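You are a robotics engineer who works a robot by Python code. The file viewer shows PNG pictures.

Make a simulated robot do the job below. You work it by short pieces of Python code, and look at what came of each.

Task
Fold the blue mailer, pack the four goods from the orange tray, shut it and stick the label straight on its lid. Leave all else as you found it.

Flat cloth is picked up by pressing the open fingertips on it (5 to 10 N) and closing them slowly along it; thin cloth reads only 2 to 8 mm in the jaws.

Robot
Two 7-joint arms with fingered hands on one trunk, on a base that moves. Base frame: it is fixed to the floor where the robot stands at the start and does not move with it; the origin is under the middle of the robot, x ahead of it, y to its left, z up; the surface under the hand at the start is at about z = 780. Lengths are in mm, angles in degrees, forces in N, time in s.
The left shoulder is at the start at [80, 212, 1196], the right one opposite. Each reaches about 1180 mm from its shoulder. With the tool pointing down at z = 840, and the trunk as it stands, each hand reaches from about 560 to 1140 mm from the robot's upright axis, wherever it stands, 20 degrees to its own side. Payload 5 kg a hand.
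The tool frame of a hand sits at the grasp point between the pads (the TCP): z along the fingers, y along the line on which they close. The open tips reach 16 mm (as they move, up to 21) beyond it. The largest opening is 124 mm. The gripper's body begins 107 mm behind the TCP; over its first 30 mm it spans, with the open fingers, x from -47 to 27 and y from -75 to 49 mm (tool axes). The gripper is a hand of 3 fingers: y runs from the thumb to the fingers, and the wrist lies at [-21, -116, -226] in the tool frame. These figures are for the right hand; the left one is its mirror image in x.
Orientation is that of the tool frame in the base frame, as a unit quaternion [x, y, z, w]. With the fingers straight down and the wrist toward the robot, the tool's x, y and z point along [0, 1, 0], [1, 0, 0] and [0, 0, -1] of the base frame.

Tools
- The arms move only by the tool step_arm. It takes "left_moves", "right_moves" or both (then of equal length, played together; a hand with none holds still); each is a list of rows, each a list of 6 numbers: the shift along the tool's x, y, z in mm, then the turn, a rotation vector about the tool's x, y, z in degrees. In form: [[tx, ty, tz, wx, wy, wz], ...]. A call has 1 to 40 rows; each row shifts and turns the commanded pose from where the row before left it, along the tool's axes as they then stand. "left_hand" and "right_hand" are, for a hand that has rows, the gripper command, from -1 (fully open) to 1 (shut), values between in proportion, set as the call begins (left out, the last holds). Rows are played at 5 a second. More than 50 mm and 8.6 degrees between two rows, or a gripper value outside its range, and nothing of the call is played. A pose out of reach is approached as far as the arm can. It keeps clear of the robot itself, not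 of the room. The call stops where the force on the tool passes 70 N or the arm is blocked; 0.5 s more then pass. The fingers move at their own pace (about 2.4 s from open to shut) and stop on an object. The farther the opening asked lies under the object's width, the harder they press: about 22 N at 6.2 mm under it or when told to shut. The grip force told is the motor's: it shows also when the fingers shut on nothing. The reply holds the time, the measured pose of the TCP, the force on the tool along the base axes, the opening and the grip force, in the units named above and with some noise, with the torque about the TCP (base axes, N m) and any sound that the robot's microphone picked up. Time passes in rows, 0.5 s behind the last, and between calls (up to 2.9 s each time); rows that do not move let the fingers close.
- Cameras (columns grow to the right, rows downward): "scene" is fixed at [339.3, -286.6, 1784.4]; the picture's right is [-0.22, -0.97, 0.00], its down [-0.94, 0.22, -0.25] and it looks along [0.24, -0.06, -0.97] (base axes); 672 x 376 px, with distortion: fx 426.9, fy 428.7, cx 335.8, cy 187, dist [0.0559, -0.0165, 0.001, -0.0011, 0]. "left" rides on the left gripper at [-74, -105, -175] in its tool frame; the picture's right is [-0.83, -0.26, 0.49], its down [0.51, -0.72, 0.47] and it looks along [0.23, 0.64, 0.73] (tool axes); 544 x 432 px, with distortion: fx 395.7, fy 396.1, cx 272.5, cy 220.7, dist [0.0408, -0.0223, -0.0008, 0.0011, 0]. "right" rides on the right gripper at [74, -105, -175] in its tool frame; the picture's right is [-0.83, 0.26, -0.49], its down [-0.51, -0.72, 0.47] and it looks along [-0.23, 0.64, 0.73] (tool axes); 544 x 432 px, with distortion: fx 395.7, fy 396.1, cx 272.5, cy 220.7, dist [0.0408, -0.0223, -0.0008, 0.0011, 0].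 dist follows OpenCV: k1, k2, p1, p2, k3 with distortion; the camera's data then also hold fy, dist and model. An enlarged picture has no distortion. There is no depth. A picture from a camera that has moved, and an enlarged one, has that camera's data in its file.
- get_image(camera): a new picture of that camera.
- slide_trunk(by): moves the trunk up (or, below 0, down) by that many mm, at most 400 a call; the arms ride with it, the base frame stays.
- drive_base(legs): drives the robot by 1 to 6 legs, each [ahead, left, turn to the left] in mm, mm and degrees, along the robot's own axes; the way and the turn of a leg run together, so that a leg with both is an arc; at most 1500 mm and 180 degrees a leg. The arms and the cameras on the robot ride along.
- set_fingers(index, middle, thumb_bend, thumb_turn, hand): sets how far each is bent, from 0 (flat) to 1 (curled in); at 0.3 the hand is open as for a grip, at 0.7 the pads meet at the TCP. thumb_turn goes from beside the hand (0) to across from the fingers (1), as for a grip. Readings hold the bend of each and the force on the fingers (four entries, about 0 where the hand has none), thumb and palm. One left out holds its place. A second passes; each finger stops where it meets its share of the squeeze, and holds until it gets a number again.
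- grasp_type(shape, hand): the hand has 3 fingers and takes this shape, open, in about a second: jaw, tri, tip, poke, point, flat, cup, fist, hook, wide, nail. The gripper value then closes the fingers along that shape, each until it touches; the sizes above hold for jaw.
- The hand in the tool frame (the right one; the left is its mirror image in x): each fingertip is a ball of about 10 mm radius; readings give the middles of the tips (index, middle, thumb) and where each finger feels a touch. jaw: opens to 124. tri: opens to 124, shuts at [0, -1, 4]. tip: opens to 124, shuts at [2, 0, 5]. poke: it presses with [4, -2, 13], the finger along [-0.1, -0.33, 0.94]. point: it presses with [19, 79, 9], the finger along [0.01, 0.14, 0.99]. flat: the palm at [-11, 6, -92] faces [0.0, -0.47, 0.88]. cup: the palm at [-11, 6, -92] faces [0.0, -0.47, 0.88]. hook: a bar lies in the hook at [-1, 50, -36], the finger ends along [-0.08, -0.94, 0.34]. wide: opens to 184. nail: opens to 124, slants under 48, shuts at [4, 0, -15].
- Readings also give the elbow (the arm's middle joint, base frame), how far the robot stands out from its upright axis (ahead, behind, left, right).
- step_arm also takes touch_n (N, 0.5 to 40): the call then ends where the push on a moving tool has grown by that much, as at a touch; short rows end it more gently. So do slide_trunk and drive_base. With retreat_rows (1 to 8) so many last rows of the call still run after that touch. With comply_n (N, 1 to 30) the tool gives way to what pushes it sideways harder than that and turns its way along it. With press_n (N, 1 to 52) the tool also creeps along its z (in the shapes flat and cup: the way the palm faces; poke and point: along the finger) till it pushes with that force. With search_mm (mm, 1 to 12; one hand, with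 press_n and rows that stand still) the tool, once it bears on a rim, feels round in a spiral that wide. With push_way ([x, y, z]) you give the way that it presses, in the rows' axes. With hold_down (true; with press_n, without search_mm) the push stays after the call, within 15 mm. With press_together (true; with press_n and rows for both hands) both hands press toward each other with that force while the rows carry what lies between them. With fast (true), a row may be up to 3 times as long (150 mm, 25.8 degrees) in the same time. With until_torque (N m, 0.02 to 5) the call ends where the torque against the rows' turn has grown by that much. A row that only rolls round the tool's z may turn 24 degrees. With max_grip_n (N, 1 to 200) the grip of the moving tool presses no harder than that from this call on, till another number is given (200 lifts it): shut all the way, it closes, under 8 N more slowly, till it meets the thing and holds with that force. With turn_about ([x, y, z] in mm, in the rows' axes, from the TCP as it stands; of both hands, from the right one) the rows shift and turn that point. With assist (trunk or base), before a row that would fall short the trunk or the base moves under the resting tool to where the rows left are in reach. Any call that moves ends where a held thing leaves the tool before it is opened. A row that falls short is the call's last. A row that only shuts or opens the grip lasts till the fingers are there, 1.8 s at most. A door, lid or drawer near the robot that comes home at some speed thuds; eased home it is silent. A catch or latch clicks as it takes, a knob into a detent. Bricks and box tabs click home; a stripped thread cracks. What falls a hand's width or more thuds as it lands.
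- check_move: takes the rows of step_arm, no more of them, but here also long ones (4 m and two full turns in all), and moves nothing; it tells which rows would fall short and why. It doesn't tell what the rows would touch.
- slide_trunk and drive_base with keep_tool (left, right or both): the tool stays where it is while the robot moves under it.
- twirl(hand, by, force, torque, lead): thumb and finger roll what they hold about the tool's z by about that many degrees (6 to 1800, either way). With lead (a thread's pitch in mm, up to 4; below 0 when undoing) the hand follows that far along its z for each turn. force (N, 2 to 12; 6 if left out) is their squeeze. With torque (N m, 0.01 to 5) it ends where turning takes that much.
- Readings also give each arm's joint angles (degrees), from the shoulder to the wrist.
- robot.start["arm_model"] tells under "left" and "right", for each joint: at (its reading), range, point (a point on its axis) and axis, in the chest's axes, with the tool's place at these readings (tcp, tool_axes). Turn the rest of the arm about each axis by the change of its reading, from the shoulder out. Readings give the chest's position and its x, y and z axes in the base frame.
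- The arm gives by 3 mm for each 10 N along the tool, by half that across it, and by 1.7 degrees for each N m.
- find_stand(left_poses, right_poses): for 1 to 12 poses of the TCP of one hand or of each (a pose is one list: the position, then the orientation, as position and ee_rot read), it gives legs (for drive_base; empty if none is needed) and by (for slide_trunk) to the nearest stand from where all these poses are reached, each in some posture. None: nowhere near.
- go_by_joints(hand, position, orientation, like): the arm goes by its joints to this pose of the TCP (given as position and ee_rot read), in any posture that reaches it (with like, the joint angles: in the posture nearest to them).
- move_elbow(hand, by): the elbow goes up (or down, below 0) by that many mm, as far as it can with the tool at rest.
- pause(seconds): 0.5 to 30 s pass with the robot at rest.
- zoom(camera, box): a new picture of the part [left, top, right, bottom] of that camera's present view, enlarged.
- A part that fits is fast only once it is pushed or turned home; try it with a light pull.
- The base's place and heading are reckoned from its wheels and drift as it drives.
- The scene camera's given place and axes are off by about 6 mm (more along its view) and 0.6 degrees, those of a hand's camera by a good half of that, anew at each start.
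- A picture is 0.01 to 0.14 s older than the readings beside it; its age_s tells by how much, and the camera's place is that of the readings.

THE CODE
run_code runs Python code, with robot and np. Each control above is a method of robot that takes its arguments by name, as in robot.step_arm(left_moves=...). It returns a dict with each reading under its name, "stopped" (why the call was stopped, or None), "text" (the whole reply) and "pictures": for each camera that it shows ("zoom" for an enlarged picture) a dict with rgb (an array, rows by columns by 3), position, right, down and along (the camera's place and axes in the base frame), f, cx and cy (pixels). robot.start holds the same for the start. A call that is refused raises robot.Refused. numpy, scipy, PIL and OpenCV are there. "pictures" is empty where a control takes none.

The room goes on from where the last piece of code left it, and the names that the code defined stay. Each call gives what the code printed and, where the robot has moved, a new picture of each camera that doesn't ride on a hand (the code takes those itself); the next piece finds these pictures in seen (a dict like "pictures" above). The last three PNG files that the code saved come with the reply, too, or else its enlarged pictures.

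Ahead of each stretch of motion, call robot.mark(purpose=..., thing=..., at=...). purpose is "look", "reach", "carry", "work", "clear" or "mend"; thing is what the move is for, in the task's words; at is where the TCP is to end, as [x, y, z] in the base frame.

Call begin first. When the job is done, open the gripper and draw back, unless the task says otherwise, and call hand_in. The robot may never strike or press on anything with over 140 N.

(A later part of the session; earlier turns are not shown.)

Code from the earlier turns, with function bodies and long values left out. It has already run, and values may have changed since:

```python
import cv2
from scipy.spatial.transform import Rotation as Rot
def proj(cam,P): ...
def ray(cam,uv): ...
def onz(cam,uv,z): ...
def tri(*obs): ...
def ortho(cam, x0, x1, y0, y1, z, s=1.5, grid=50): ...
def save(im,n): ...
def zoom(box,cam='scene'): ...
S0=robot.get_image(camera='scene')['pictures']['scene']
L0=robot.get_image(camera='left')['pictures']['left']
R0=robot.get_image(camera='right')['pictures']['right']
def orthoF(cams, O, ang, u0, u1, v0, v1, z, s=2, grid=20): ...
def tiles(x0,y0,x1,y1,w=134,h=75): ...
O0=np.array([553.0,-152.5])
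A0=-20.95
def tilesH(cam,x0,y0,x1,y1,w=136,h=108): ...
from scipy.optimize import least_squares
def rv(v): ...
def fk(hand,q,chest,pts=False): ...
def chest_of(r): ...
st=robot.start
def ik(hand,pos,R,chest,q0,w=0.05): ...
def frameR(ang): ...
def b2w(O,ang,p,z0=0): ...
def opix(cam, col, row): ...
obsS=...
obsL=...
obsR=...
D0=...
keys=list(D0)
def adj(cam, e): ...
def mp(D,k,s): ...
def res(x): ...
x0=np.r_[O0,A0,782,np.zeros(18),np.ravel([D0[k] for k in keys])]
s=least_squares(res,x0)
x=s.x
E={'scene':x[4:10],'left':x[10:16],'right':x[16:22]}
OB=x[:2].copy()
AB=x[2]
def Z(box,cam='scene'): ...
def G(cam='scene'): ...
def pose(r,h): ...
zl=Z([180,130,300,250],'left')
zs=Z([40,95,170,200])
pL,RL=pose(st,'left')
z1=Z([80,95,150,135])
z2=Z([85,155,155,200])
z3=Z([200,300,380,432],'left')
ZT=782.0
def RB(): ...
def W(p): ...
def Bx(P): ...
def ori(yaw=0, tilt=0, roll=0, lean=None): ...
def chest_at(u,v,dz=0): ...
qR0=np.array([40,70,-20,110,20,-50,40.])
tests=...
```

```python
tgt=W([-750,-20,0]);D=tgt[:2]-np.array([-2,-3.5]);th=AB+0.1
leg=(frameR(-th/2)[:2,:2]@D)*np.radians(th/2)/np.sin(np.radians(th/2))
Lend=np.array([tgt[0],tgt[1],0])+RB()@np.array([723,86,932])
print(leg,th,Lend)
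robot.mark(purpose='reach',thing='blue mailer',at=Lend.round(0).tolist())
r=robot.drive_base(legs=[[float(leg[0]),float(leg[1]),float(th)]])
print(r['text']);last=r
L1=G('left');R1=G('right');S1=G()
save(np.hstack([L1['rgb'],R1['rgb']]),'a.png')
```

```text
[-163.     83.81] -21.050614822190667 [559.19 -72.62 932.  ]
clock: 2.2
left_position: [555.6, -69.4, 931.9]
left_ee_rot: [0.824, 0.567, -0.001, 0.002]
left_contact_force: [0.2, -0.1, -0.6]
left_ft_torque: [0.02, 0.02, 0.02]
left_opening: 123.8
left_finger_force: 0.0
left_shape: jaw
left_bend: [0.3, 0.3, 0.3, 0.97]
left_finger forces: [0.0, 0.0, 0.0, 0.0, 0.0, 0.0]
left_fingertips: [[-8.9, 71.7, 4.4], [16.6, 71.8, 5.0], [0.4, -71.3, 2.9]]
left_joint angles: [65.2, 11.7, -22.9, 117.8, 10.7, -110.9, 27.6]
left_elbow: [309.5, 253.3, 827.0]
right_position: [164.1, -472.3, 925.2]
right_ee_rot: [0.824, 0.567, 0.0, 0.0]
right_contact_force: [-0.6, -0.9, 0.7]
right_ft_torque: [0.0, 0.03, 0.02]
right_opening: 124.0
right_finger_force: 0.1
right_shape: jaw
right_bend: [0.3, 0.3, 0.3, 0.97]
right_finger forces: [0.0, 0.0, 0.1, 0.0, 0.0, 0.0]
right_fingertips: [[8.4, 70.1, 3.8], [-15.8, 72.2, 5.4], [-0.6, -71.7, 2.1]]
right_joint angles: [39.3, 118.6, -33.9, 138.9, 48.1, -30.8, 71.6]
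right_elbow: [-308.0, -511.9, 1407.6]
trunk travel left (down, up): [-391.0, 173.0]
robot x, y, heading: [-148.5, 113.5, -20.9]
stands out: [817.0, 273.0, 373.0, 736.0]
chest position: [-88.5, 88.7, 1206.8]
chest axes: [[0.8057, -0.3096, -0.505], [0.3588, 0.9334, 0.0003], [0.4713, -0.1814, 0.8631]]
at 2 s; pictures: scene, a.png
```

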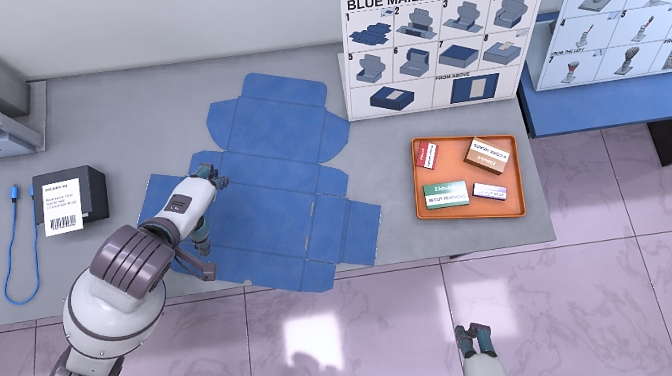

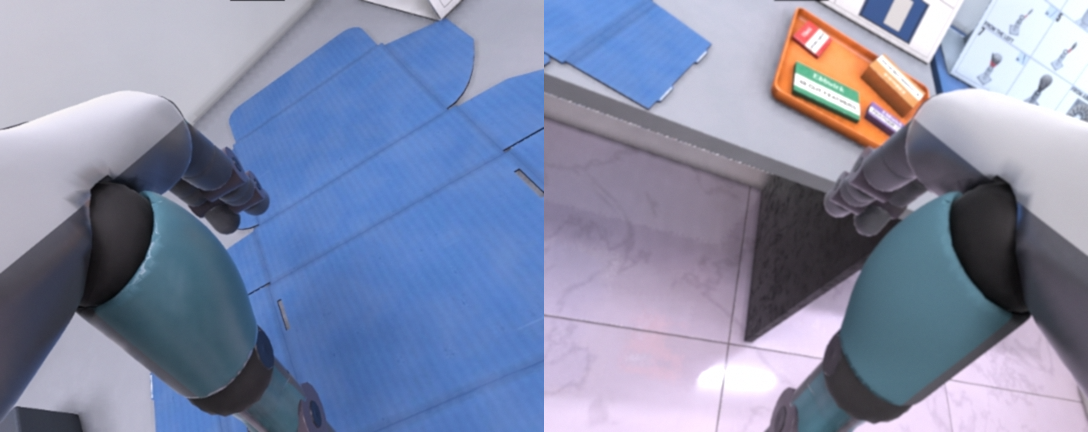

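```python
def T4(R=np.eye(3),t=(0,0,0)):
    T=np.eye(4);T[:3,:3]=R;T[:3,3]=t;return T
def hinge(p,ax,a):
    R=rv(np.array(ax,float)*a);p=np.array(p,float);return T4(R,p-R@p)
def ap(T,P): P=np.asarray(P,float);return P@T[:3,:3].T+T[:3,3]
HZ=1.0;TH=2.0
ANG0=dict(F=0,B=0,Lid=0,Flap=0,**{k+s:0 for k in['eF','eB','S','a','b','W'] for s in 'LR'})
def panels(A):
    A={**ANG0,**A};out={}
    def P(pts,s=1): return np.array([[u,s*v,TH] for u,v in pts],float)
    I=np.eye(4)
    out['base']=(I,P([(-76.5,-123.5),(76.5,-123.5),(76.5,123.5),(-76.5,123.5)]))
    TF=hinge([-76.5,0,HZ],[0,1,0],A['F']);TB=hinge([76.5,0,HZ],[0,-1,0],A['B'])
    out['F']=(TF,P([(-76.5,-121),(-76.5,121),(-151.8,121),(-151.8,10.5),(-144.4,7.4),(-141.3,0),(-144.4,-7.4),(-151.8,-10.5),(-151.8,-121)]))
    out['B']=(TB,P([(76.5,-121),(152.2,-121),(152.2,121),(76.5,121)]))
    TL=TB@hinge([152.2,0,HZ],[0,-1,0],A['Lid']);out['Lid']=(TL,P([(152.2,-113),(302.6,-113),(302.6,113),(152.2,113)]))
    TFl=TL@hinge([302.6,0,HZ],[0,-1,0],A['Flap']);out['Flap']=(TFl,P([(302.6,-107.7),(350,-107.7),(365,-101),(371.5,-86),(371.5,86),(365,101),(350,107.7),(302.6,107.7)]))
    for n,s in(('L',1),('R',-1)):
        e=[(80,120.5),(80,189),(84,193.1),(134,193.1),(147,167),(150,120.5)]
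        out['eB'+n]=(TB@hinge([0,s*120.5,HZ],[s,0,0],A['eB'+n]),P(e,s))
        out['eF'+n]=(TF@hinge([0,s*120.5,HZ],[s,0,0],A['eF'+n]),P([(-u,v) for u,v in e],s))
        TS=hinge([0,s*123.5,HZ],[s,0,0],A['S'+n]);out['S'+n]=(TS,P([(-78,123.5),(78,123.5),(78,199.5),(-78,199.5)],s))
        Ta=TS@hinge([0,s*199.5,HZ],[s,0,0],A['a'+n]);out['a'+n]=(Ta,P([(-74.5,199.5),(74.5,199.5),(74.5,206.3),(-74.5,206.3)],s))
        Tb=Ta@hinge([0,s*206.3,HZ],[s,0,0],A['b'+n])
        out['b'+n]=(Tb,P([(-74.2,206.3),(74.2,206.3),(70.9,279.3),(56,279.3),(54,282),(28,282),(26,279.3),(-26,279.3),(-28,282),(-54,282),(-56,279.3),(-70.9,279.3)],s))
        out['W'+n]=(TL@hinge([0,s*112,HZ],[s,0,0],A['W'+n]),P([(154.5,112),(156,123),(161,134),(171,146),(190,161),(218.1,178.6),(272.9,178.6),(296,112)],s))
        for i,u in enumerate((-41,41)): out['slot'+n+str(i)]=(I,P([(u-16,115),(u+16,115),(u+16,119.7),(u-16,119.7)],s))
    return out
BOX=dict(u=0,v=0,yaw=0)
def Tbox(b=None):
    b=b or BOX
    T=T4(RB(),[OB[0],OB[1],ZT])@T4(frameR(b.get('yaw',0))@rv([b.get('rx',0),b.get('ry',0),0]),[b.get('u',0),b.get('v',0),b.get('w',0)])
    return T
def over(cam,A={},b=None,sc=1,col=(255,255,0),im=None):
    if im is None: im=cv2.resize(cam['rgb'],None,fx=sc,fy=sc,interpolation=cv2.INTER_CUBIC)
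    T=Tbox(b)
    for k,(Tp,P) in panels(A).items():
        Q=ap(T@Tp,P);Q=np.vstack([Q,Q[:1]])
        Q=np.concatenate([np.linspace(Q[i],Q[i+1],8) for i in range(len(Q)-1)])
        d=Q-cam['position'];zc=d@cam['along'];ok=(zc>20)&(np.linalg.norm(d,axis=1)<zc*1.5)
        uv=((proj(cam,Q)+.5)*sc-.5)*16
        for i in range(len(Q)-1):
            if ok[i] and ok[i+1]: cv2.line(im,tuple(int(x) for x in uv[i]),tuple(int(x) for x in uv[i+1]),col,1,cv2.LINE_AA,4)
    return im
save(over(L1,sc=2),'a.png');save(over(Z([0,0,272,216],'right'),sc=2),'b.png')
z=Z([0,150,134,250]);save(z['rgb'],'c.png')
```

```text
at 2 s; pictures: a.png, b.png, c.png
```

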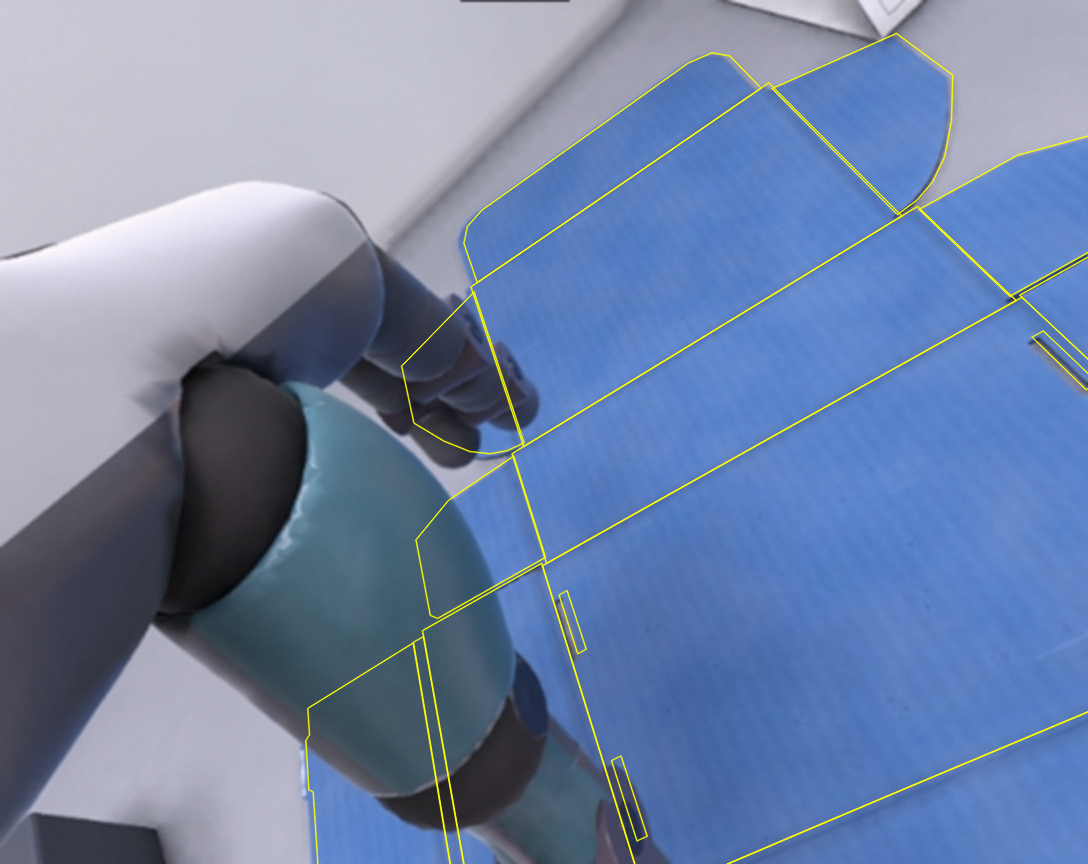

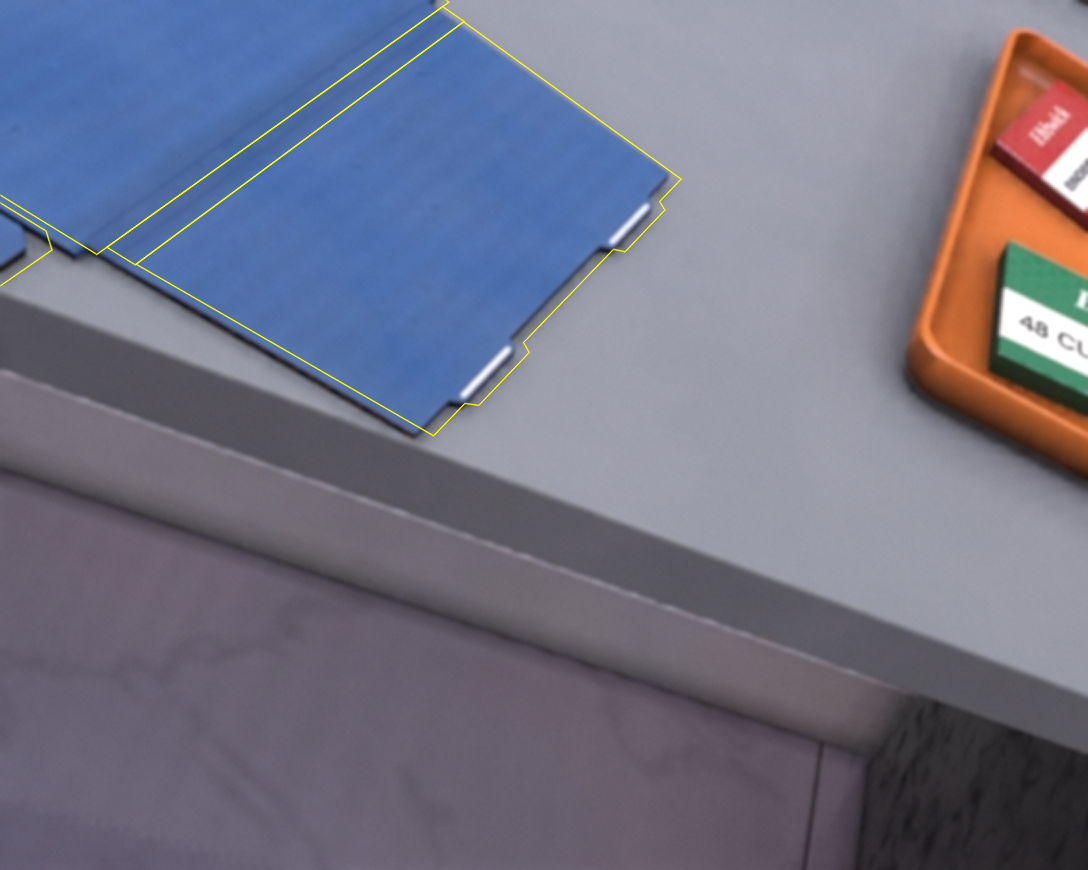

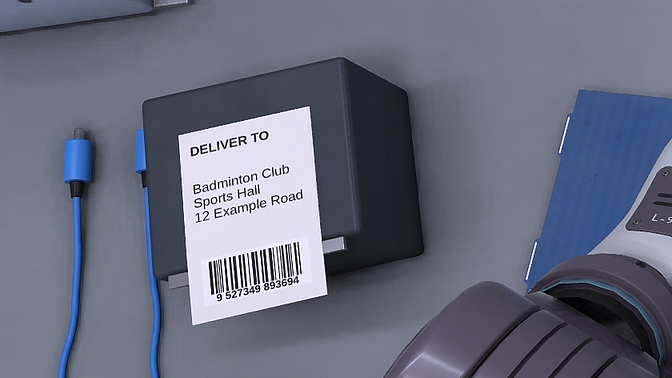

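```python
from scipy.spatial.transform import Slerp
LOG=[]
def cur(h): return pose(last,h)
def slerp(Ra,Rb,t): return Ra@rv(t*Rot.from_matrix(Ra.T@Rb).as_rotvec(degrees=True))
def dense(p0,R0_,wps,smooth=0):
    P=[p0];Rs=[R0_]
    for p,R in wps:
        pa,Ra=P[-1],Rs[-1];ang=np.linalg.norm(Rot.from_matrix(Ra.T@R).as_rotvec(degrees=True))
        n=max(1,int(np.ceil(max(np.linalg.norm(p-pa)/1.0,ang/.5))))
        for t in np.arange(1,n+1)/n: P.append(pa+t*(p-pa));Rs.append(slerp(Ra,R,t))
    P=np.array(P)
    if smooth:
        Q=P.copy()
        for i in range(len(P)):
            k=min(smooth,i,len(P)-1-i);Q[i]=P[i-k:i+k+1].mean(0)
        P=Q
    return P,Rs
def cost(P,Rs,step,astep):
    dp=np.linalg.norm(np.diff(P,axis=0),axis=1)/step
    da=np.array([np.degrees(np.arccos(np.clip((np.trace(Rs[i].T@Rs[i+1])-1)/2,-1,1))) for i in range(len(Rs)-1)])/astep
    return np.r_[0,np.cumsum(np.maximum(dp,da)+1e-9)]
def sample(P,Rs,c,n):
    out=[]
    for s in np.arange(1,n+1)/n*c[-1]:
        i=min(np.searchsorted(c,s),len(c)-1);i=max(i,1);t=np.clip((s-c[i-1])/(c[i]-c[i-1]),0,1)
        out.append((P[i-1]+t*(P[i]-P[i-1]),slerp(Rs[i-1],Rs[i],t)))
    return out
def torows(p0,R0_,ps):
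    rows=[]
    for p,R in ps:
        rows.append([float(x) for x in np.r_[R0_.T@(p-p0),Rot.from_matrix(R0_.T@R).as_rotvec(degrees=True)]]);p0,R0_=p,R
    return rows
CMD={}
def start_of(h): return CMD.get(h) or cur(h)
def plan(left=None,right=None,step=40,astep=7.5,smooth=0,still=0):
    D={}
    for h,w in(('left',left),('right',right)):
        if w is not None:
            P,Rs=dense(*start_of(h),w,smooth);D[h]=(P,Rs,cost(P,Rs,step,astep))
    n=max(1,max(int(np.ceil(d[2][-1]-1e-3)) for d in D.values()))
    return {h:torows(*start_of(h),sample(*d,n))+[[0]*6]*still for h,d in D.items()},{h:(d[0][-1],d[1][-1]) for h,d in D.items()}
def brief(r,hs=('left','right')):
    s='t=%.1f stop=%s'%(r['clock'],r['stopped'])
    for h in hs:
        p,R=pose(r,h);tips=[Bx(p+R@np.array(t)).round(1).tolist() for t in r[h+'_fingertips']]
        s+='\n %s tcp %s F %s open %.1f grip %.1f ff %s tips %s'%(h[0].upper(),Bx(p).round(1),(RB().T@np.array(r[h+'_contact_force'])).round(1),r[h+'_opening'],r[h+'_finger_force'],r[h+'_finger forces'],tips)
    known=set(st.keys())
    for k in r:
        if k not in known: s+='\n  %s: %s'%(k,r[k])
    tail=[l for l in r['text'].split('\n') if l.split(':')[0] not in r]
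    if tail: s+='\n  '+' | '.join(tail)
    return s
def upd(r,hs=('left','right'),q=False):
    global last
    last=r;LOG.append({k:v for k,v in r.items() if k!='pictures'})
    if not q: print(brief(r,hs))
    return r
def go(left=None,right=None,step=40,astep=7.5,smooth=0,still=0,q=False,**kw):
    rows,ends=plan(left,right,step,astep,smooth,still)
    n=len(next(iter(rows.values())))
    for i in range(0,n,40):
        r=robot.step_arm(**{h+'_moves':v[i:i+40] for h,v in rows.items()},**kw)
        if r['stopped']: break
    for h in rows:
        p,R=pose(r,h)
        if r['stopped'] or any(k in kw for k in('press_n','comply_n')): CMD.pop(h,None)
        else:
            CMD[h]=ends[h]
            e=np.linalg.norm(p-ends[h][0]);ea=np.linalg.norm(Rot.from_matrix(R.T@ends[h][1]).as_rotvec(degrees=True))
            if e>2 or ea>1: print('  !! %s off by %s, %.1f deg'%(h,(RB().T@(p-ends[h][0])).round(1),ea))
    return upd(r,tuple(rows),q)
def chk(left=None,right=None,**kw):
    rows,_=plan(left,right,**kw);print(robot.check_move(**{h+'_moves':v[:40] for h,v in rows.items()})['text'])
def at(pb,R,off=(0,0,0)): return (W(pb)-R@np.array(off,float),R)
def mark(purpose,thing,p): robot.mark(purpose=purpose,thing=thing,at=[float(round(x)) for x in p])
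def gv(o): return float(1-2*o/124)
Lp=at([12,20,45],ori(-90,15));Rp=at([-190,-108,5],ori(0,30))
Rmid=at([-260,-200,70],ori(0,20))
chk([Lp],[Rmid,Rp],smooth=40)
```

```text
right hand would fall short: row 2, 3, 4, 5, 6, 7, 8, 9, 10 (row 2: joint 4 at its end (1 is at the shoulder); short by 11.0 mm and 1.0 degrees; another posture of the arm reaches the last pose; with assist the robot looks for a place from which the rows are in reach)
left fingertips at the last pose, as now bent (base frame): [[545.0, -191.0, 841.0], [568.0, -200.0, 840.0], [603.0, -65.0, 806.0]]
right fingertips at the last pose, as now bent (base frame): [[406.0, -190.0, 819.0], [399.0, -214.0, 819.0], [287.0, -154.0, 749.0]]
at 2 s; pictures: scene
```

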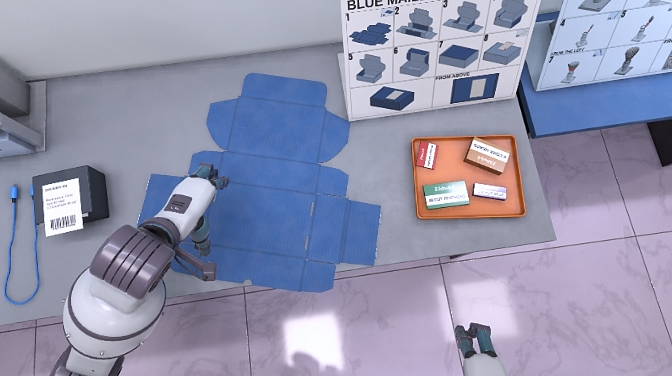

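```python
Lp=at([12,20,45],ori(-90,15));Rp=at([-175,-108,25],ori(0,27))
Rmid=at([-200,-260,90],ori(0,8))
chk([Lp],[Rmid,Rp],smooth=60)
# table edge from the scene picture
z=Z([300,235,434,310]);save(over(z),'a.png');zE=z
```

```text
right hand would fall short: row 5, 6, 8, 9, 10, 11, 12, 13 (row 5: joint 4 at its end (1 is at the shoulder); short by 20.0 mm and 1.0 degrees; another posture of the arm reaches the last pose; with assist the robot looks for a place from which the rows are in reach)
left fingertips at the last pose, as now bent (base frame): [[545.0, -191.0, 841.0], [568.0, -200.0, 840.0], [603.0, -65.0, 806.0]]
right fingertips at the last pose, as now bent (base frame): [[422.0, -196.0, 836.0], [414.0, -220.0, 835.0], [299.0, -158.0, 773.0]]
at 2 s; pictures: scene, a.png
```

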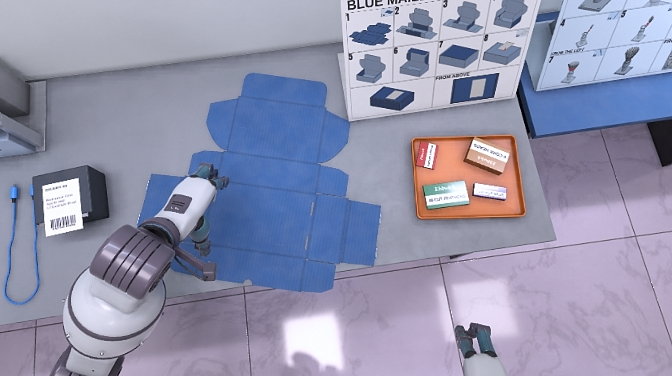

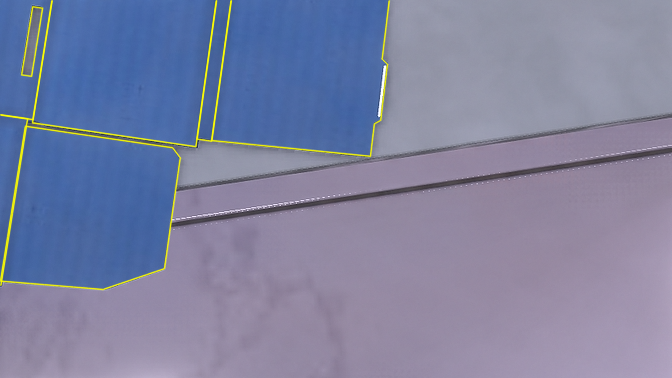

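```python
print([Bx(onz(zE,p,781)) for p in[(180,190),(670,118)]])
ch=chest_of(last)
def ikpath(h,wps,q=None,n=8):
    q=np.array(q if q is not None else last[h+'_joint angles'])
    P,Rs=dense(*start_of(h),wps);c=cost(P,Rs,40,7.5)
    for p,R in sample(P,Rs,c,n):
        q,e=ik(h,p,R,chest_of(last),q);_,_,J=fk(h,q,chest_of(last),True)
        print(Bx(p).round(0),q.round(0),round(e,1),'elbow',Bx(J[3]).round(0),'d',np.linalg.norm(J[5]-J[1]).round(0))
ikpath('right',[Rmid,Rp]);print()
for q0 in([40,70,-20,110,20,-50,40],[30,40,-30,130,-10,-60,50]):
    for tl in(20,27):
        q,e=ik('right',*at([-175,-108,25],ori(0,tl)),ch,np.array(q0,float));print(tl,q,e,Bx(fk('right',q,ch,True)[2][3]))
print(Bx(fk('right',last['right_joint angles'],ch,True)[2]))
```

```text
[array([ -98.29, -195.27,   -1.  ]), array([ -33.75, -414.39,   -1.  ])]
[-240. -406.  131.] [ 36. 110. -27. 141.  44. -41.  74.] 2.8 elbow [-653. -684.  567.] d 376.0
[-228. -363.  119.] [ 32.  95. -17. 141.  44. -54.  67.] 14.1 elbow [-637. -706.  447.] d 376.0
[-216. -320.  107.] [ 42.  77. -22. 141.  41. -70.  59.] 21.3 elbow [-614. -692.  302.] d 376.0
[-205. -277.   95.] [ 47.  65. -27. 141.  34. -79.  57.] 23.6 elbow [-579. -657.  218.] d 376.0
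[-196. -234.   79.] [ 47.  56. -31. 141.  22. -82.  57.] 26.1 elbow [-559. -616.  155.] d 376.0
[-189. -192.   61.] [ 45.  48. -36. 141.   7. -83.  56.] 23.5 elbow [-559. -573.  100.] d 376.0
[-182. -150.   43.] [ 42.  42. -41. 141.  -8. -82.  57.] 9.6 elbow [-570. -534.   59.] d 376.0
[-175. -108.   25.] [ 40.  38. -46. 139. -20. -80.  58.] 0.0 elbow [-577. -500.   30.] d 391.0

20 [ 39.56  32.64 -39.69 138.86 -11.3  -84.29  49.87] 0.06107363594831911 [-577.15 -467.29    9.07]
27 [ 33.98  31.74 -38.68 139.01 -20.53 -76.55  50.14] 0.06180309257135587 [-616.43 -461.21   -1.56]
20 [ 36.36  29.1  -35.91 138.86 -12.14 -83.32  45.16] 0.028092693698804103 [-597.15 -442.85   -8.34]
27 [ 31.84  29.33 -36.15 139.01 -20.68 -75.41  47.03] 0.022794494258912924 [-630.81 -444.55  -12.05]
[[-671.73 -145.2   414.66]
 [-671.55 -228.9   414.64]
 [-682.03 -355.02  482.44]
 [-674.16 -658.67  627.92]
 [-560.56 -617.61  546.26]
 [-367.06 -471.18  369.43]
 [-334.03 -471.02  325.46]]
at 2 s; pictures: none, as the robot has not moved
```

```python
Rp=at([-170,-108,25],ori(0,25))
wR=[at([-160,-330,70],ori(0,0)),at([-150,-190,50],ori(0,8)),Rp]
rows,_=plan([Lp],wR,smooth=60)
c=robot.check_move(left_moves=rows['left'],right_moves=rows['right']);print(c['text'])
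if 'fall short' not in c['text']:
    mark('reach','blue mailer, front wall',Rp[0])
    upd(robot.grasp_type(shape='nail',hand='right'),('right',))
    go([Lp],wR,smooth=60,left_hand=gv(4),right_hand=gv(40))
    print(last['left_joint angles'],last['right_joint angles'],Bx(last['left_elbow']),Bx(last['right_elbow']),last['right_fingertips'],last['right_bend'])
    L2=G('left');R2=G('right');save(np.hstack([over(L2),over(R2)]),'a.png')
```

```text
every row is in reach
left fingertips at the last pose, as now bent (base frame): [[545.0, -191.0, 841.0], [568.0, -200.0, 840.0], [603.0, -65.0, 806.0]]
right fingertips at the last pose, as now bent (base frame): [[428.0, -199.0, 833.0], [420.0, -222.0, 833.0], [303.0, -160.0, 775.0]]
t=3.1 stop=None
 R tcp [-252.5 -448.3  142.7] F [ 0.2  0.5 -0.3] open 116.4 grip 0.1 ff [0.1, 0.1, 0.0, 0.1, 0.0, 0.0] tips [[-181.3, -448.0, 140.0], [-256.0, -461.7, 198.2], [-324.2, -449.2, 140.6]]
t=7.4 stop=None
 L tcp [11.7 18.8 45. ] F [ 0.2 -0.2 -0.4] open 17.5 grip 0.1 ff [0.0, 0.1, 0.0, 0.0, 0.0, 0.0] tips [[2.6, 4.0, 43.9], [26.4, 1.9, 44.4], [10.6, 40.9, 34.4]]
 R tcp [-168.9 -108.1   26.2] F [-0.1 -0.7 -0.6] open 40.5 grip 0.1 ff [0.1, 0.1, 0.1, 0.0, 0.1, 0.0] tips [[-146.8, -104.7, 51.7], [-196.3, -120.6, 76.2], [-204.0, -105.0, 27.7]]
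  left joints allow a turn about the tool's z of: [130.0, -160.0]
  right joints allow a turn about the tool's z of: [30.0, -100.0]
[69.2, 16.2, -21.3, 84.3, 76.0, -91.1, -57.9] [-55.7, 143.3, 44.9, 138.7, 0.9, -91.8, 125.0] [-356.06  316.25   73.6 ] [-271.93 -491.51  411.5 ] [[3.6, 30.8, -13.8], [-12.5, -3.6, -56.9], [2.9, -31.2, -16.2]] [0.67, 0.93, 0.5, 1.0]
at 8 s; pictures: scene, a.png
```

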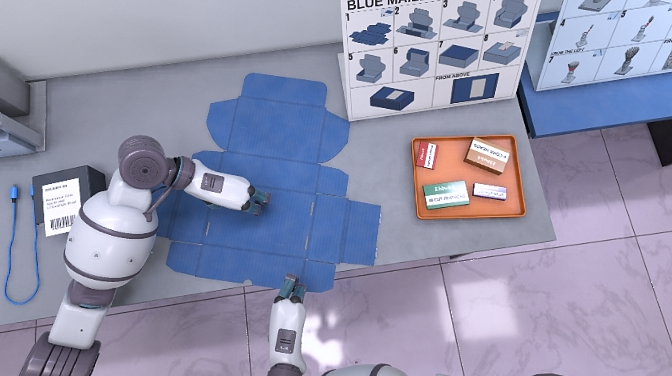

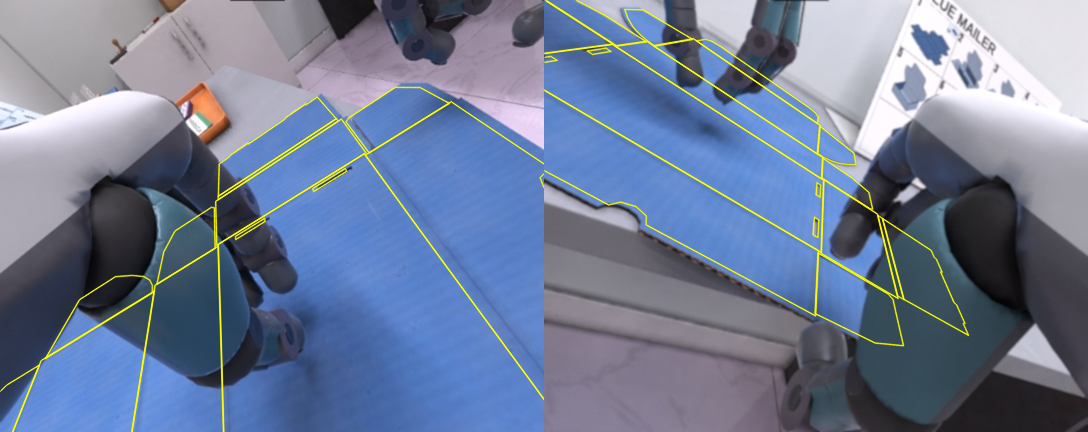

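```python
Lh=at([12,20,8],ori(-90,15))
mark('work','blue mailer, hold its floor down',Lh[0])
r=go([at([12,20,4],ori(-90,15))],step=5,touch_n=3)
print(last['left_fingertips'])
z=Z([370,0,544,110],'left');save(z['rgb'],'a.png')
z=Z([90,0,290,160],'right');save(z['rgb'],'b.png')
z=Z([200,200,380,432],'right');save(z['rgb'],'c.png')
```

```text
t=9.6 stop=stopped in row 7 (left hand): the force on the tool changed by as much as was asked; the commanded pose now lies on the row's line, as far along as the tool got
 L tcp [11.8 19.9 22. ] F [0.2 0.5 1.2] open 4.0 grip 0.1 ff [0.1, 0.0, 0.0, 0.0, 0.5, 0.0] tips [[3.7, 7.1, 20.1], [26.5, 8.6, 19.8], [11.8, 31.6, 15.1]]
  left_touch: [None, None, [-5.7, -16.5, 17.4]]
  left joints allow a turn about the tool's z of: [130.0, -160.0]
  stopped in row 7 (left hand): the force on the tool changed by as much as was asked; the commanded pose now lies on the row's line, as far along as the tool got
[[-8.0, 11.9, 5.1], [14.8, 10.4, 4.9], [0.0, -13.1, 3.7]]
at 10 s; pictures: scene, a.png, b.png, c.png
```

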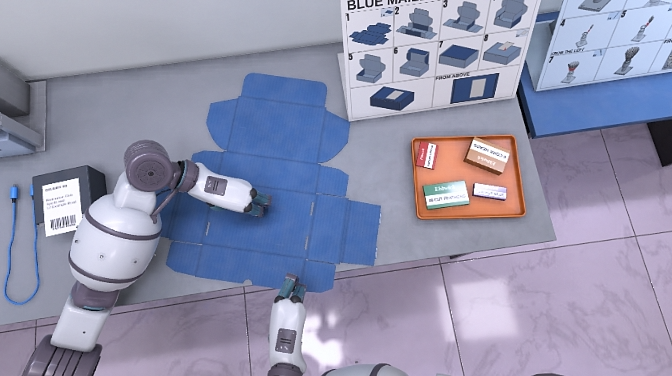

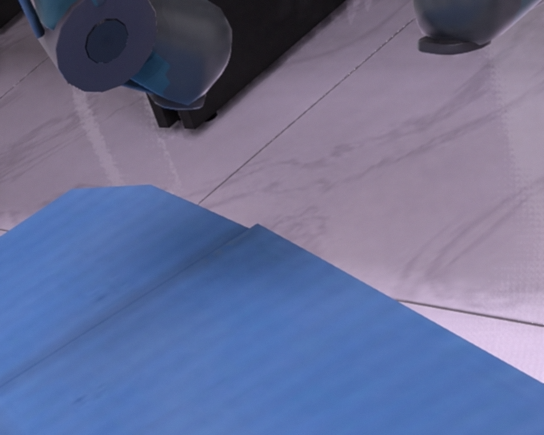

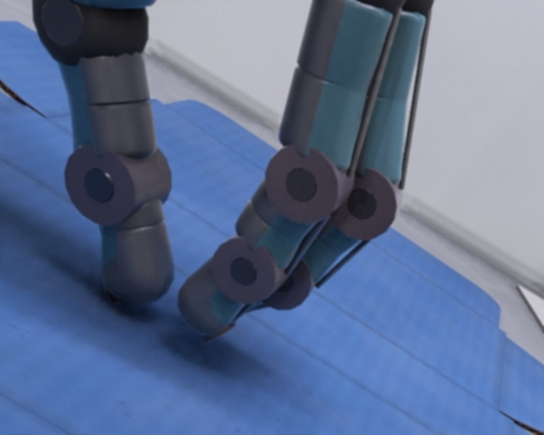

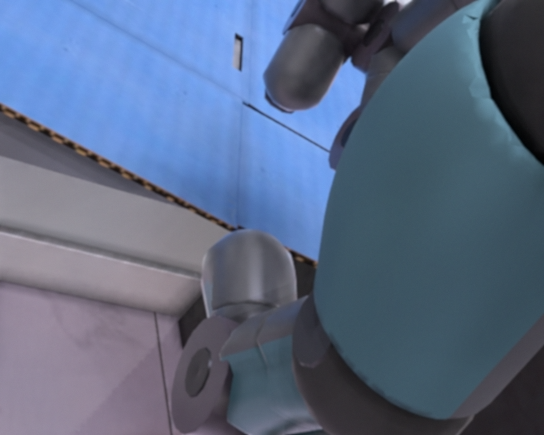

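```python
def fw_pt(th,rad=66,off=11):
    t=np.radians(th);return [-76.5-rad*np.cos(t)-off*np.sin(t),-105,0+rad*np.sin(t)-off*np.cos(t)]
TT=np.array([2.9,-35,-15.5])
wF=[at([-170,-105,-16],ori(0,30),TT),at([-144,-105,-16],ori(0,30),TT)]+[at(fw_pt(t),ori(0,30),TT) for t in range(0,131,10)]
chk(right=wF,step=15)
ch=chest_of(last);qa=np.array(last['right_joint angles'])
def jl(qa,qb,h='right'):
    for t in np.linspace(0,1,9):
        p,R,J=fk(h,qa+t*(qb-qa),ch,True);print(Bx(p).round(0),'z',(RB().T@R[:,2]).round(2),'el',Bx(J[3]).round(0),'wr',Bx(J[5]).round(0))
qb,e=ik('right',*wF[0],ch,np.array([35,45,-45,138,-20,-75,60.]));print(qb,e);jl(qa,qb)
qb,e=ik('right',*at([60,-280,130],ori(70,20)),ch,np.array([70,45,-35,90,78,-70,-40.]));print(qb,e)
qc,e=ik('right',*at([-130,-150,100],ori(0,20)),ch,qa);print(qc,e);jl(qc,qb)
```

```text
every row is in reach
right fingertips at the last pose, as now bent (base frame): [[538.0, -247.0, 872.0], [483.0, -244.0, 892.0], [486.0, -228.0, 843.0]]
[ 40.6   36.82 -46.08 131.3  -23.37 -71.19  61.22] 0.006794464325085091
[-169. -108.   25.] z [ 0.42  0.   -0.91] el [-273. -493.  414.] wr [-369. -129.  181.]
[-124. -274.   60.] z [ 0.48 -0.25 -0.84] el [-354. -581.  472.] wr [-335. -235.  196.]
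[-129. -416.   87.] z [ 0.45 -0.43 -0.79] el [-456. -649.  489.] wr [-334. -328.  210.]
[-166. -513.   85.] z [ 0.37 -0.52 -0.77] el [-560. -691.  460.] wr [-355. -393.  205.]
[-205. -550.   49.] z [ 0.3  -0.52 -0.8 ] el [-643. -706.  390.] wr [-380. -419.  179.]
[-223. -521.   -6.] z [ 0.27 -0.45 -0.85] el [-691. -691.  291.] wr [-392. -401.  141.]
[-208. -428.  -52.] z [ 0.3  -0.33 -0.9 ] el [-694. -649.  184.] wr [-385. -340.  108.]
[-169. -284.  -60.] z [ 0.38 -0.17 -0.91] el [-652. -581.   89.] wr [-364. -245.   99.]
[-132. -108.  -12.] z [ 0.5   0.   -0.87] el [-576. -493.   24.] wr [-345. -129.  125.]
[ 73.35  42.1  -24.29  83.24  96.89 -75.75 -53.17] 0.02238412394994106
[-42.34 133.54  46.79 139.55  14.53 -77.04 115.81] 0.028648556635090826
[-130. -150.  100.] z [ 0.34  0.   -0.94] el [-332. -556.  492.] wr [-316. -171.  272.]
[ -74. -347.  145.] z [ 0.27 -0.36 -0.9 ] el [-425. -621.  532.] wr [-248. -276.  317.]
[ -87. -513.  180.] z [ 0.06 -0.5  -0.86] el [-521. -669.  524.] wr [-217. -390.  361.]
[-130. -620.  175.] z [-0.14 -0.46 -0.88] el [-598. -698.  473.] wr [-214. -498.  382.]
[-161. -659.  135.] z [-0.26 -0.31 -0.92] el [-640. -706.  392.] wr [-216. -581.  370.]
[-152. -633.   83.] z [-0.27 -0.14 -0.95] el [-636. -693.  301.] wr [-200. -624.  333.]
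[ -99. -553.   52.] z [-0.2   0.01 -0.98] el [-587. -659.  221.] wr [-151. -618.  292.]
[ -19. -431.   64.] z [-0.06  0.16 -0.99] el [-502. -606.  172.] wr [ -73. -563.  275.]
[  60. -280.  130.] z [ 0.12  0.32 -0.94] el [-399. -537.  167.] wr [  16. -462.  302.]
at 10 s; pictures: scene
```

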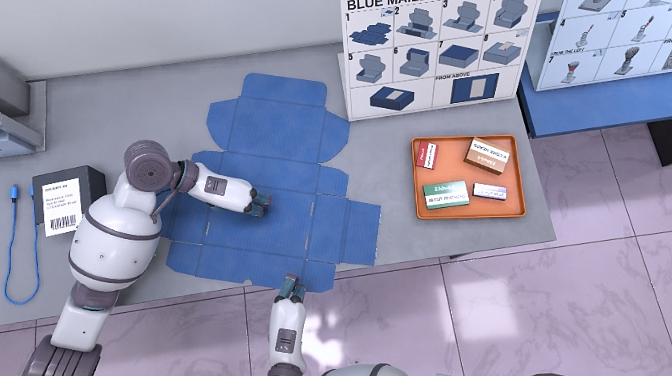

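```python
p,R=cur('left')
r=go([(p+[0,0,-4.5],R)],step=2,still=3)
mark('reach','blue mailer, front wall',wF[1][0])
go(right=[at([-185,-105,-10],ori(0,30),TT),wF[0],wF[1]],step=18,smooth=8,still=4,right_hand=gv(47))
print(last['right_fingertips']);Fz=np.array(last['right_contact_force'])
R3=G('right')
mark('work','blue mailer, front wall',wF[7][0])
go(right=wF[2:8],step=9,still=4)
R4=G('right');L4=G('left');save(np.hstack([R3['rgb'],over(R4,dict(F=50),dict(w=-1.1)),over(L4,dict(F=50),dict(w=-1.1))]),'a.png')
```

```text
!! left off by [1.  0.3 3.3], 0.2 deg
t=10.9 stop=None
 L tcp [12.7 20.2 20.8] F [-0.3  2.8  7.2] open 4.1 grip 0.1 ff [0.1, 0.0, 0.0, 0.0, 7.3, 0.0] tips [[4.7, 7.4, 18.9], [27.5, 8.8, 18.6], [12.1, 31.2, 15.3]]
  left_mean force: [0.24, 2.09, 6.99]
  left_touch: [None, None, [-4.7, -16.1, 16.1]]
  right_mean force: [0.11, -0.09, -0.13]
  left joints allow a turn about the tool's z of: [130.0, -160.0]
t=12.8 stop=None
 R tcp [-106.2 -107.5  -10.8] F [ 0.4 -0.1 -0.2] open 48.5 grip 0.0 ff [0.2, 0.0, 0.0, 0.0, 0.0, 0.1] tips [[-84.2, -104.5, 18.5], [-137.8, -120.2, 36.6], [-143.7, -105.7, -14.0]]
  left_mean force: [-0.65, 1.59, 7.93]
  left_touch: [None, None, [-4.6, -17.1, 16.1]]
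  right_mean force: [0.01, -0.16, 0.28]
  right joints allow a turn about the tool's z of: [20.0, -100.0]
[[3.4, 33.7, -14.4], [-12.5, -3.6, -56.9], [1.6, -34.1, -16.0]]
t=15.3 stop=None
 R tcp [ -89.9 -107.6   47.6] F [-1.9 -2.9 -5.9] open 47.4 grip 0.0 ff [0.0, 0.0, 0.0, 0.0, 5.5, 0.0] tips [[-68.0, -104.4, 77.0], [-121.7, -120.4, 94.9], [-128.1, -105.3, 45.1]]
  left_mean force: [0.39, 2.58, 17.27]
  left_touch: [None, None, [-4.0, -16.5, 16.3]]
  right_mean force: [-2.16, -1.02, -6.17]
  right_touch: [None, None, [3.7, -26.2, -19.1]]
  right joints allow a turn about the tool's z of: [40.0, -90.0]
at 15 s; pictures: scene, a.png
```

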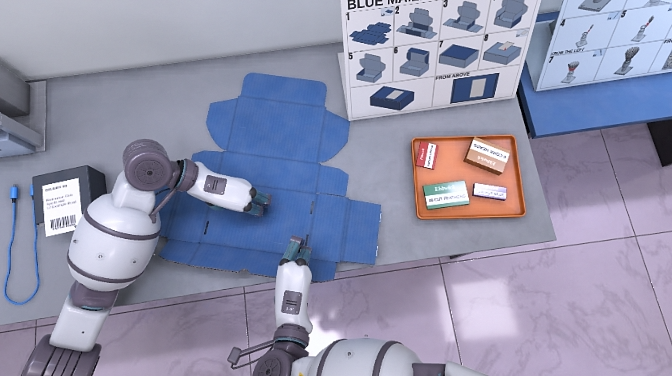

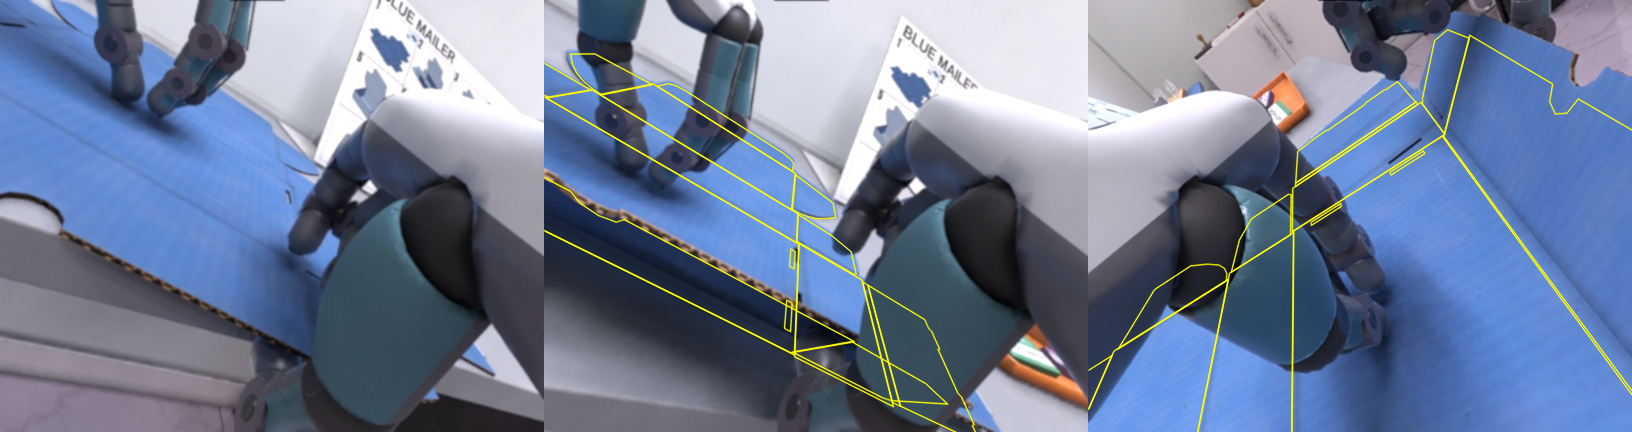

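```python
ZT=781.0
z=Z([125,60,395,300]);zA=z
save(over(z,dict(F=50),sc=2),'a.png')
save(over(L4,dict(F=50),sc=2),'b.png')
save(over(R4,dict(F=50),sc=2),'c.png')
```

```text
at 15 s; pictures: a.png, b.png, c.png
```

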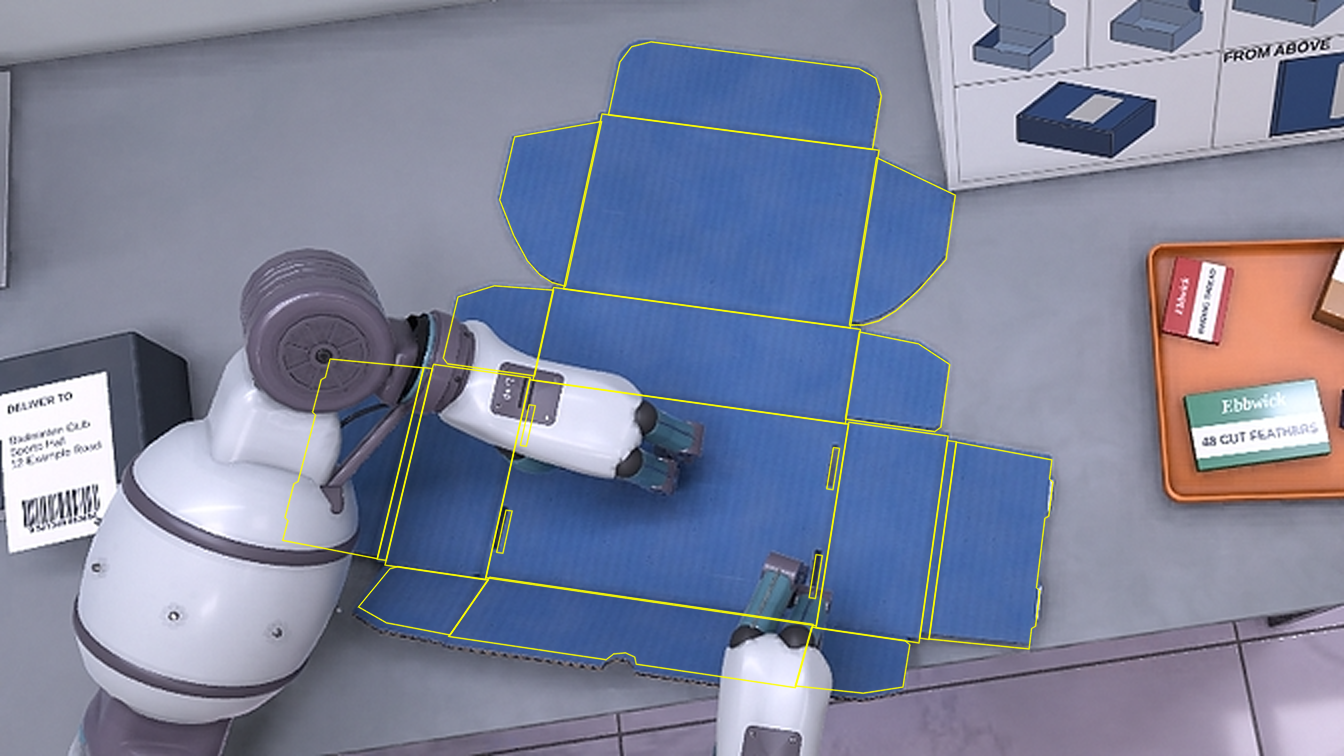

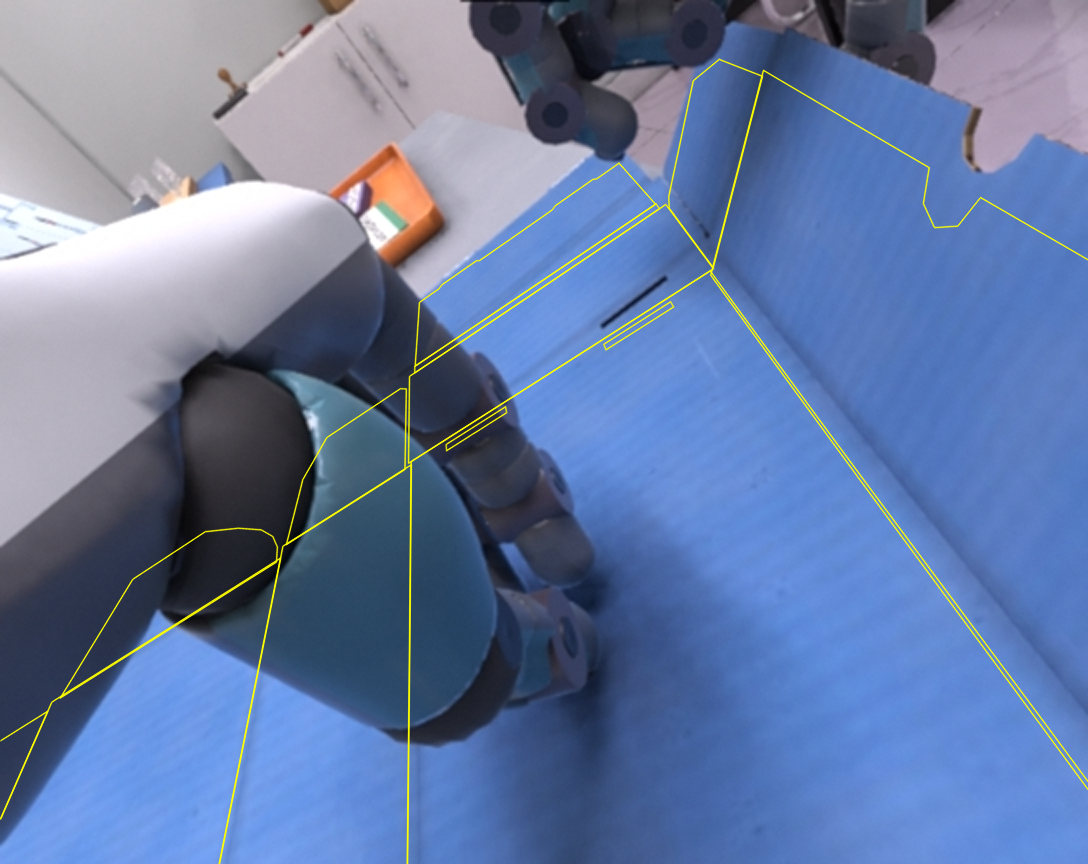

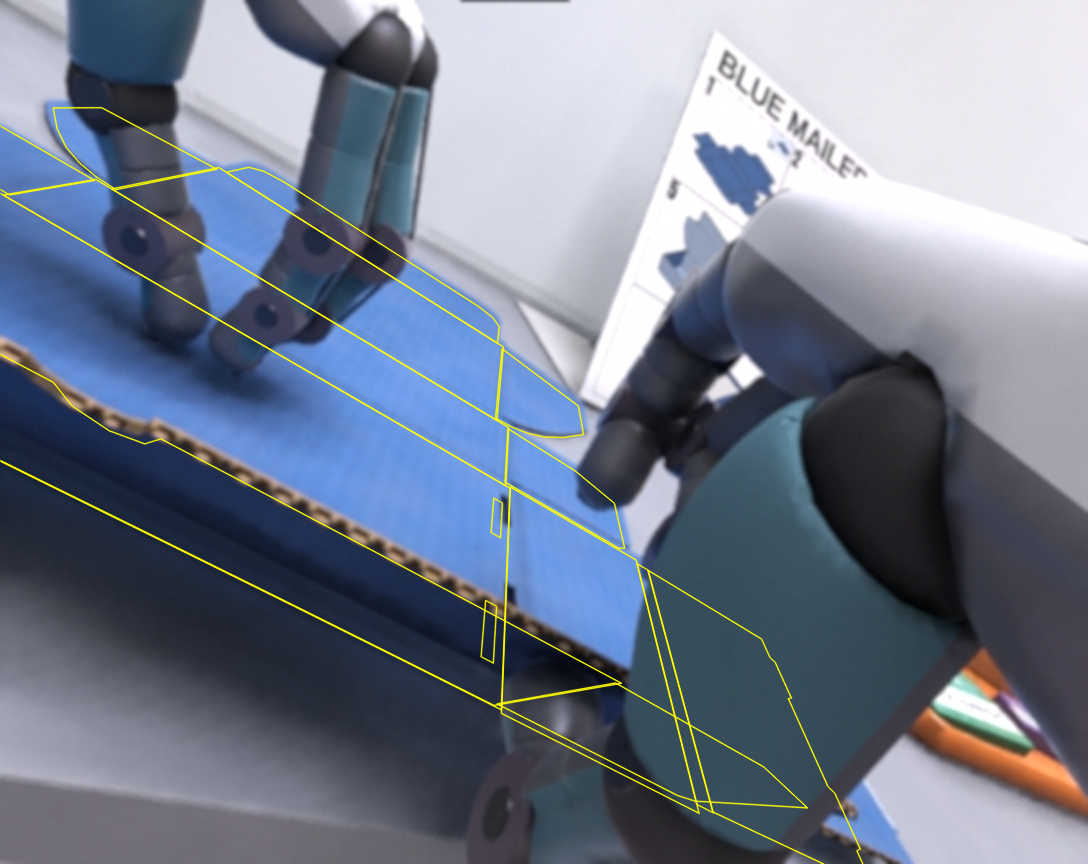

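```python
def mf(h): return (RB().T@np.array(last.get(h+'_mean force',last[h+'_contact_force']))).round(2)
def fw_pt(th,rad=64,off=11):
    t=np.radians(th);return [-76.5-rad*np.cos(t)-off*np.sin(t),-105,1+rad*np.sin(t)-off*np.cos(t)]
TT=np.array([1.6,-34.1,-16.0])
p,R=CMD['left']
mark('work','blue mailer, front wall',at(fw_pt(115),ori(0,30),TT)[0])
go([(p+[0,0,-6],R)],[at(fw_pt(t),ori(0,30),TT) for t in (58,65,75,85)],step=8,still=4);print(mf('left'),mf('right'))
La=G('left')
go(right=[at(fw_pt(t),ori(0,30),TT) for t in (95,105,115)],step=8,still=4);print(mf('left'),mf('right'))
Lb=G('left')
save(np.hstack([over(La,dict(F=85)),over(Lb,dict(F=115))]),'a.png')
save(over(Z([125,60,395,300]),dict(F=115),sc=2),'b.png')
```

```text
!! left off by [ 3.1 -2.2 10.6], 0.6 deg
t=17.6 stop=None
 L tcp [14.9 17.7 23.1] F [ 6.3 -2.9 18.4] open 3.0 grip 0.0 ff [0.0, 0.0, 0.0, 0.0, 18.1, 0.1] tips [[6.8, 4.9, 21.1], [29.6, 6.3, 21.1], [15.8, 27.8, 16.5]]
 R tcp [ -56.6 -106.8   68.6] F [-4.1  1.2 -0.6] open 47.9 grip 0.2 ff [0.0, 0.0, 0.1, 0.1, 3.5, 0.0] tips [[-34.7, -103.8, 98.0], [-88.4, -119.7, 115.9], [-94.9, -104.5, 66.2]]
  left_mean force: [3.1, -3.06, 16.88]
  left_touch: [None, None, [-2.9, -15.8, 16.3]]
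  right_mean force: [-3.18, 1.34, -1.39]
  right_touch: [None, None, [-1.6, -25.5, -6.4]]
  left joints allow a turn about the tool's z of: [130.0, -150.0]
  right joints allow a turn about the tool's z of: [40.0, -90.0]
[ 4.   -1.74 16.88] [-3.45  0.1  -1.39]
  !! right off by [-2.5  0.4  2.3], 0.5 deg
t=20.0 stop=None
 R tcp [ -24.4 -106.2   69.1] F [-4.  -0.6 -2.1] open 48.3 grip 0.0 ff [0.0, 0.0, 0.0, 0.0, 4.9, 0.0] tips [[-2.3, -103.1, 98.4], [-55.9, -119.1, 116.5], [-63.2, -101.6, 67.4]]
  left_mean force: [5.06, -5.21, 17.0]
  left_touch: [None, None, [-6.0, -17.3, 16.1]]
  right_mean force: [-3.47, 1.56, -1.36]
  right_touch: [None, None, [-2.0, -26.6, -6.3]]
  right joints allow a turn about the tool's z of: [40.0, -180.0]
[ 6.6  -3.03 17.  ] [-3.8   0.2  -1.36]
at 20 s; pictures: scene, a.png, b.png
```

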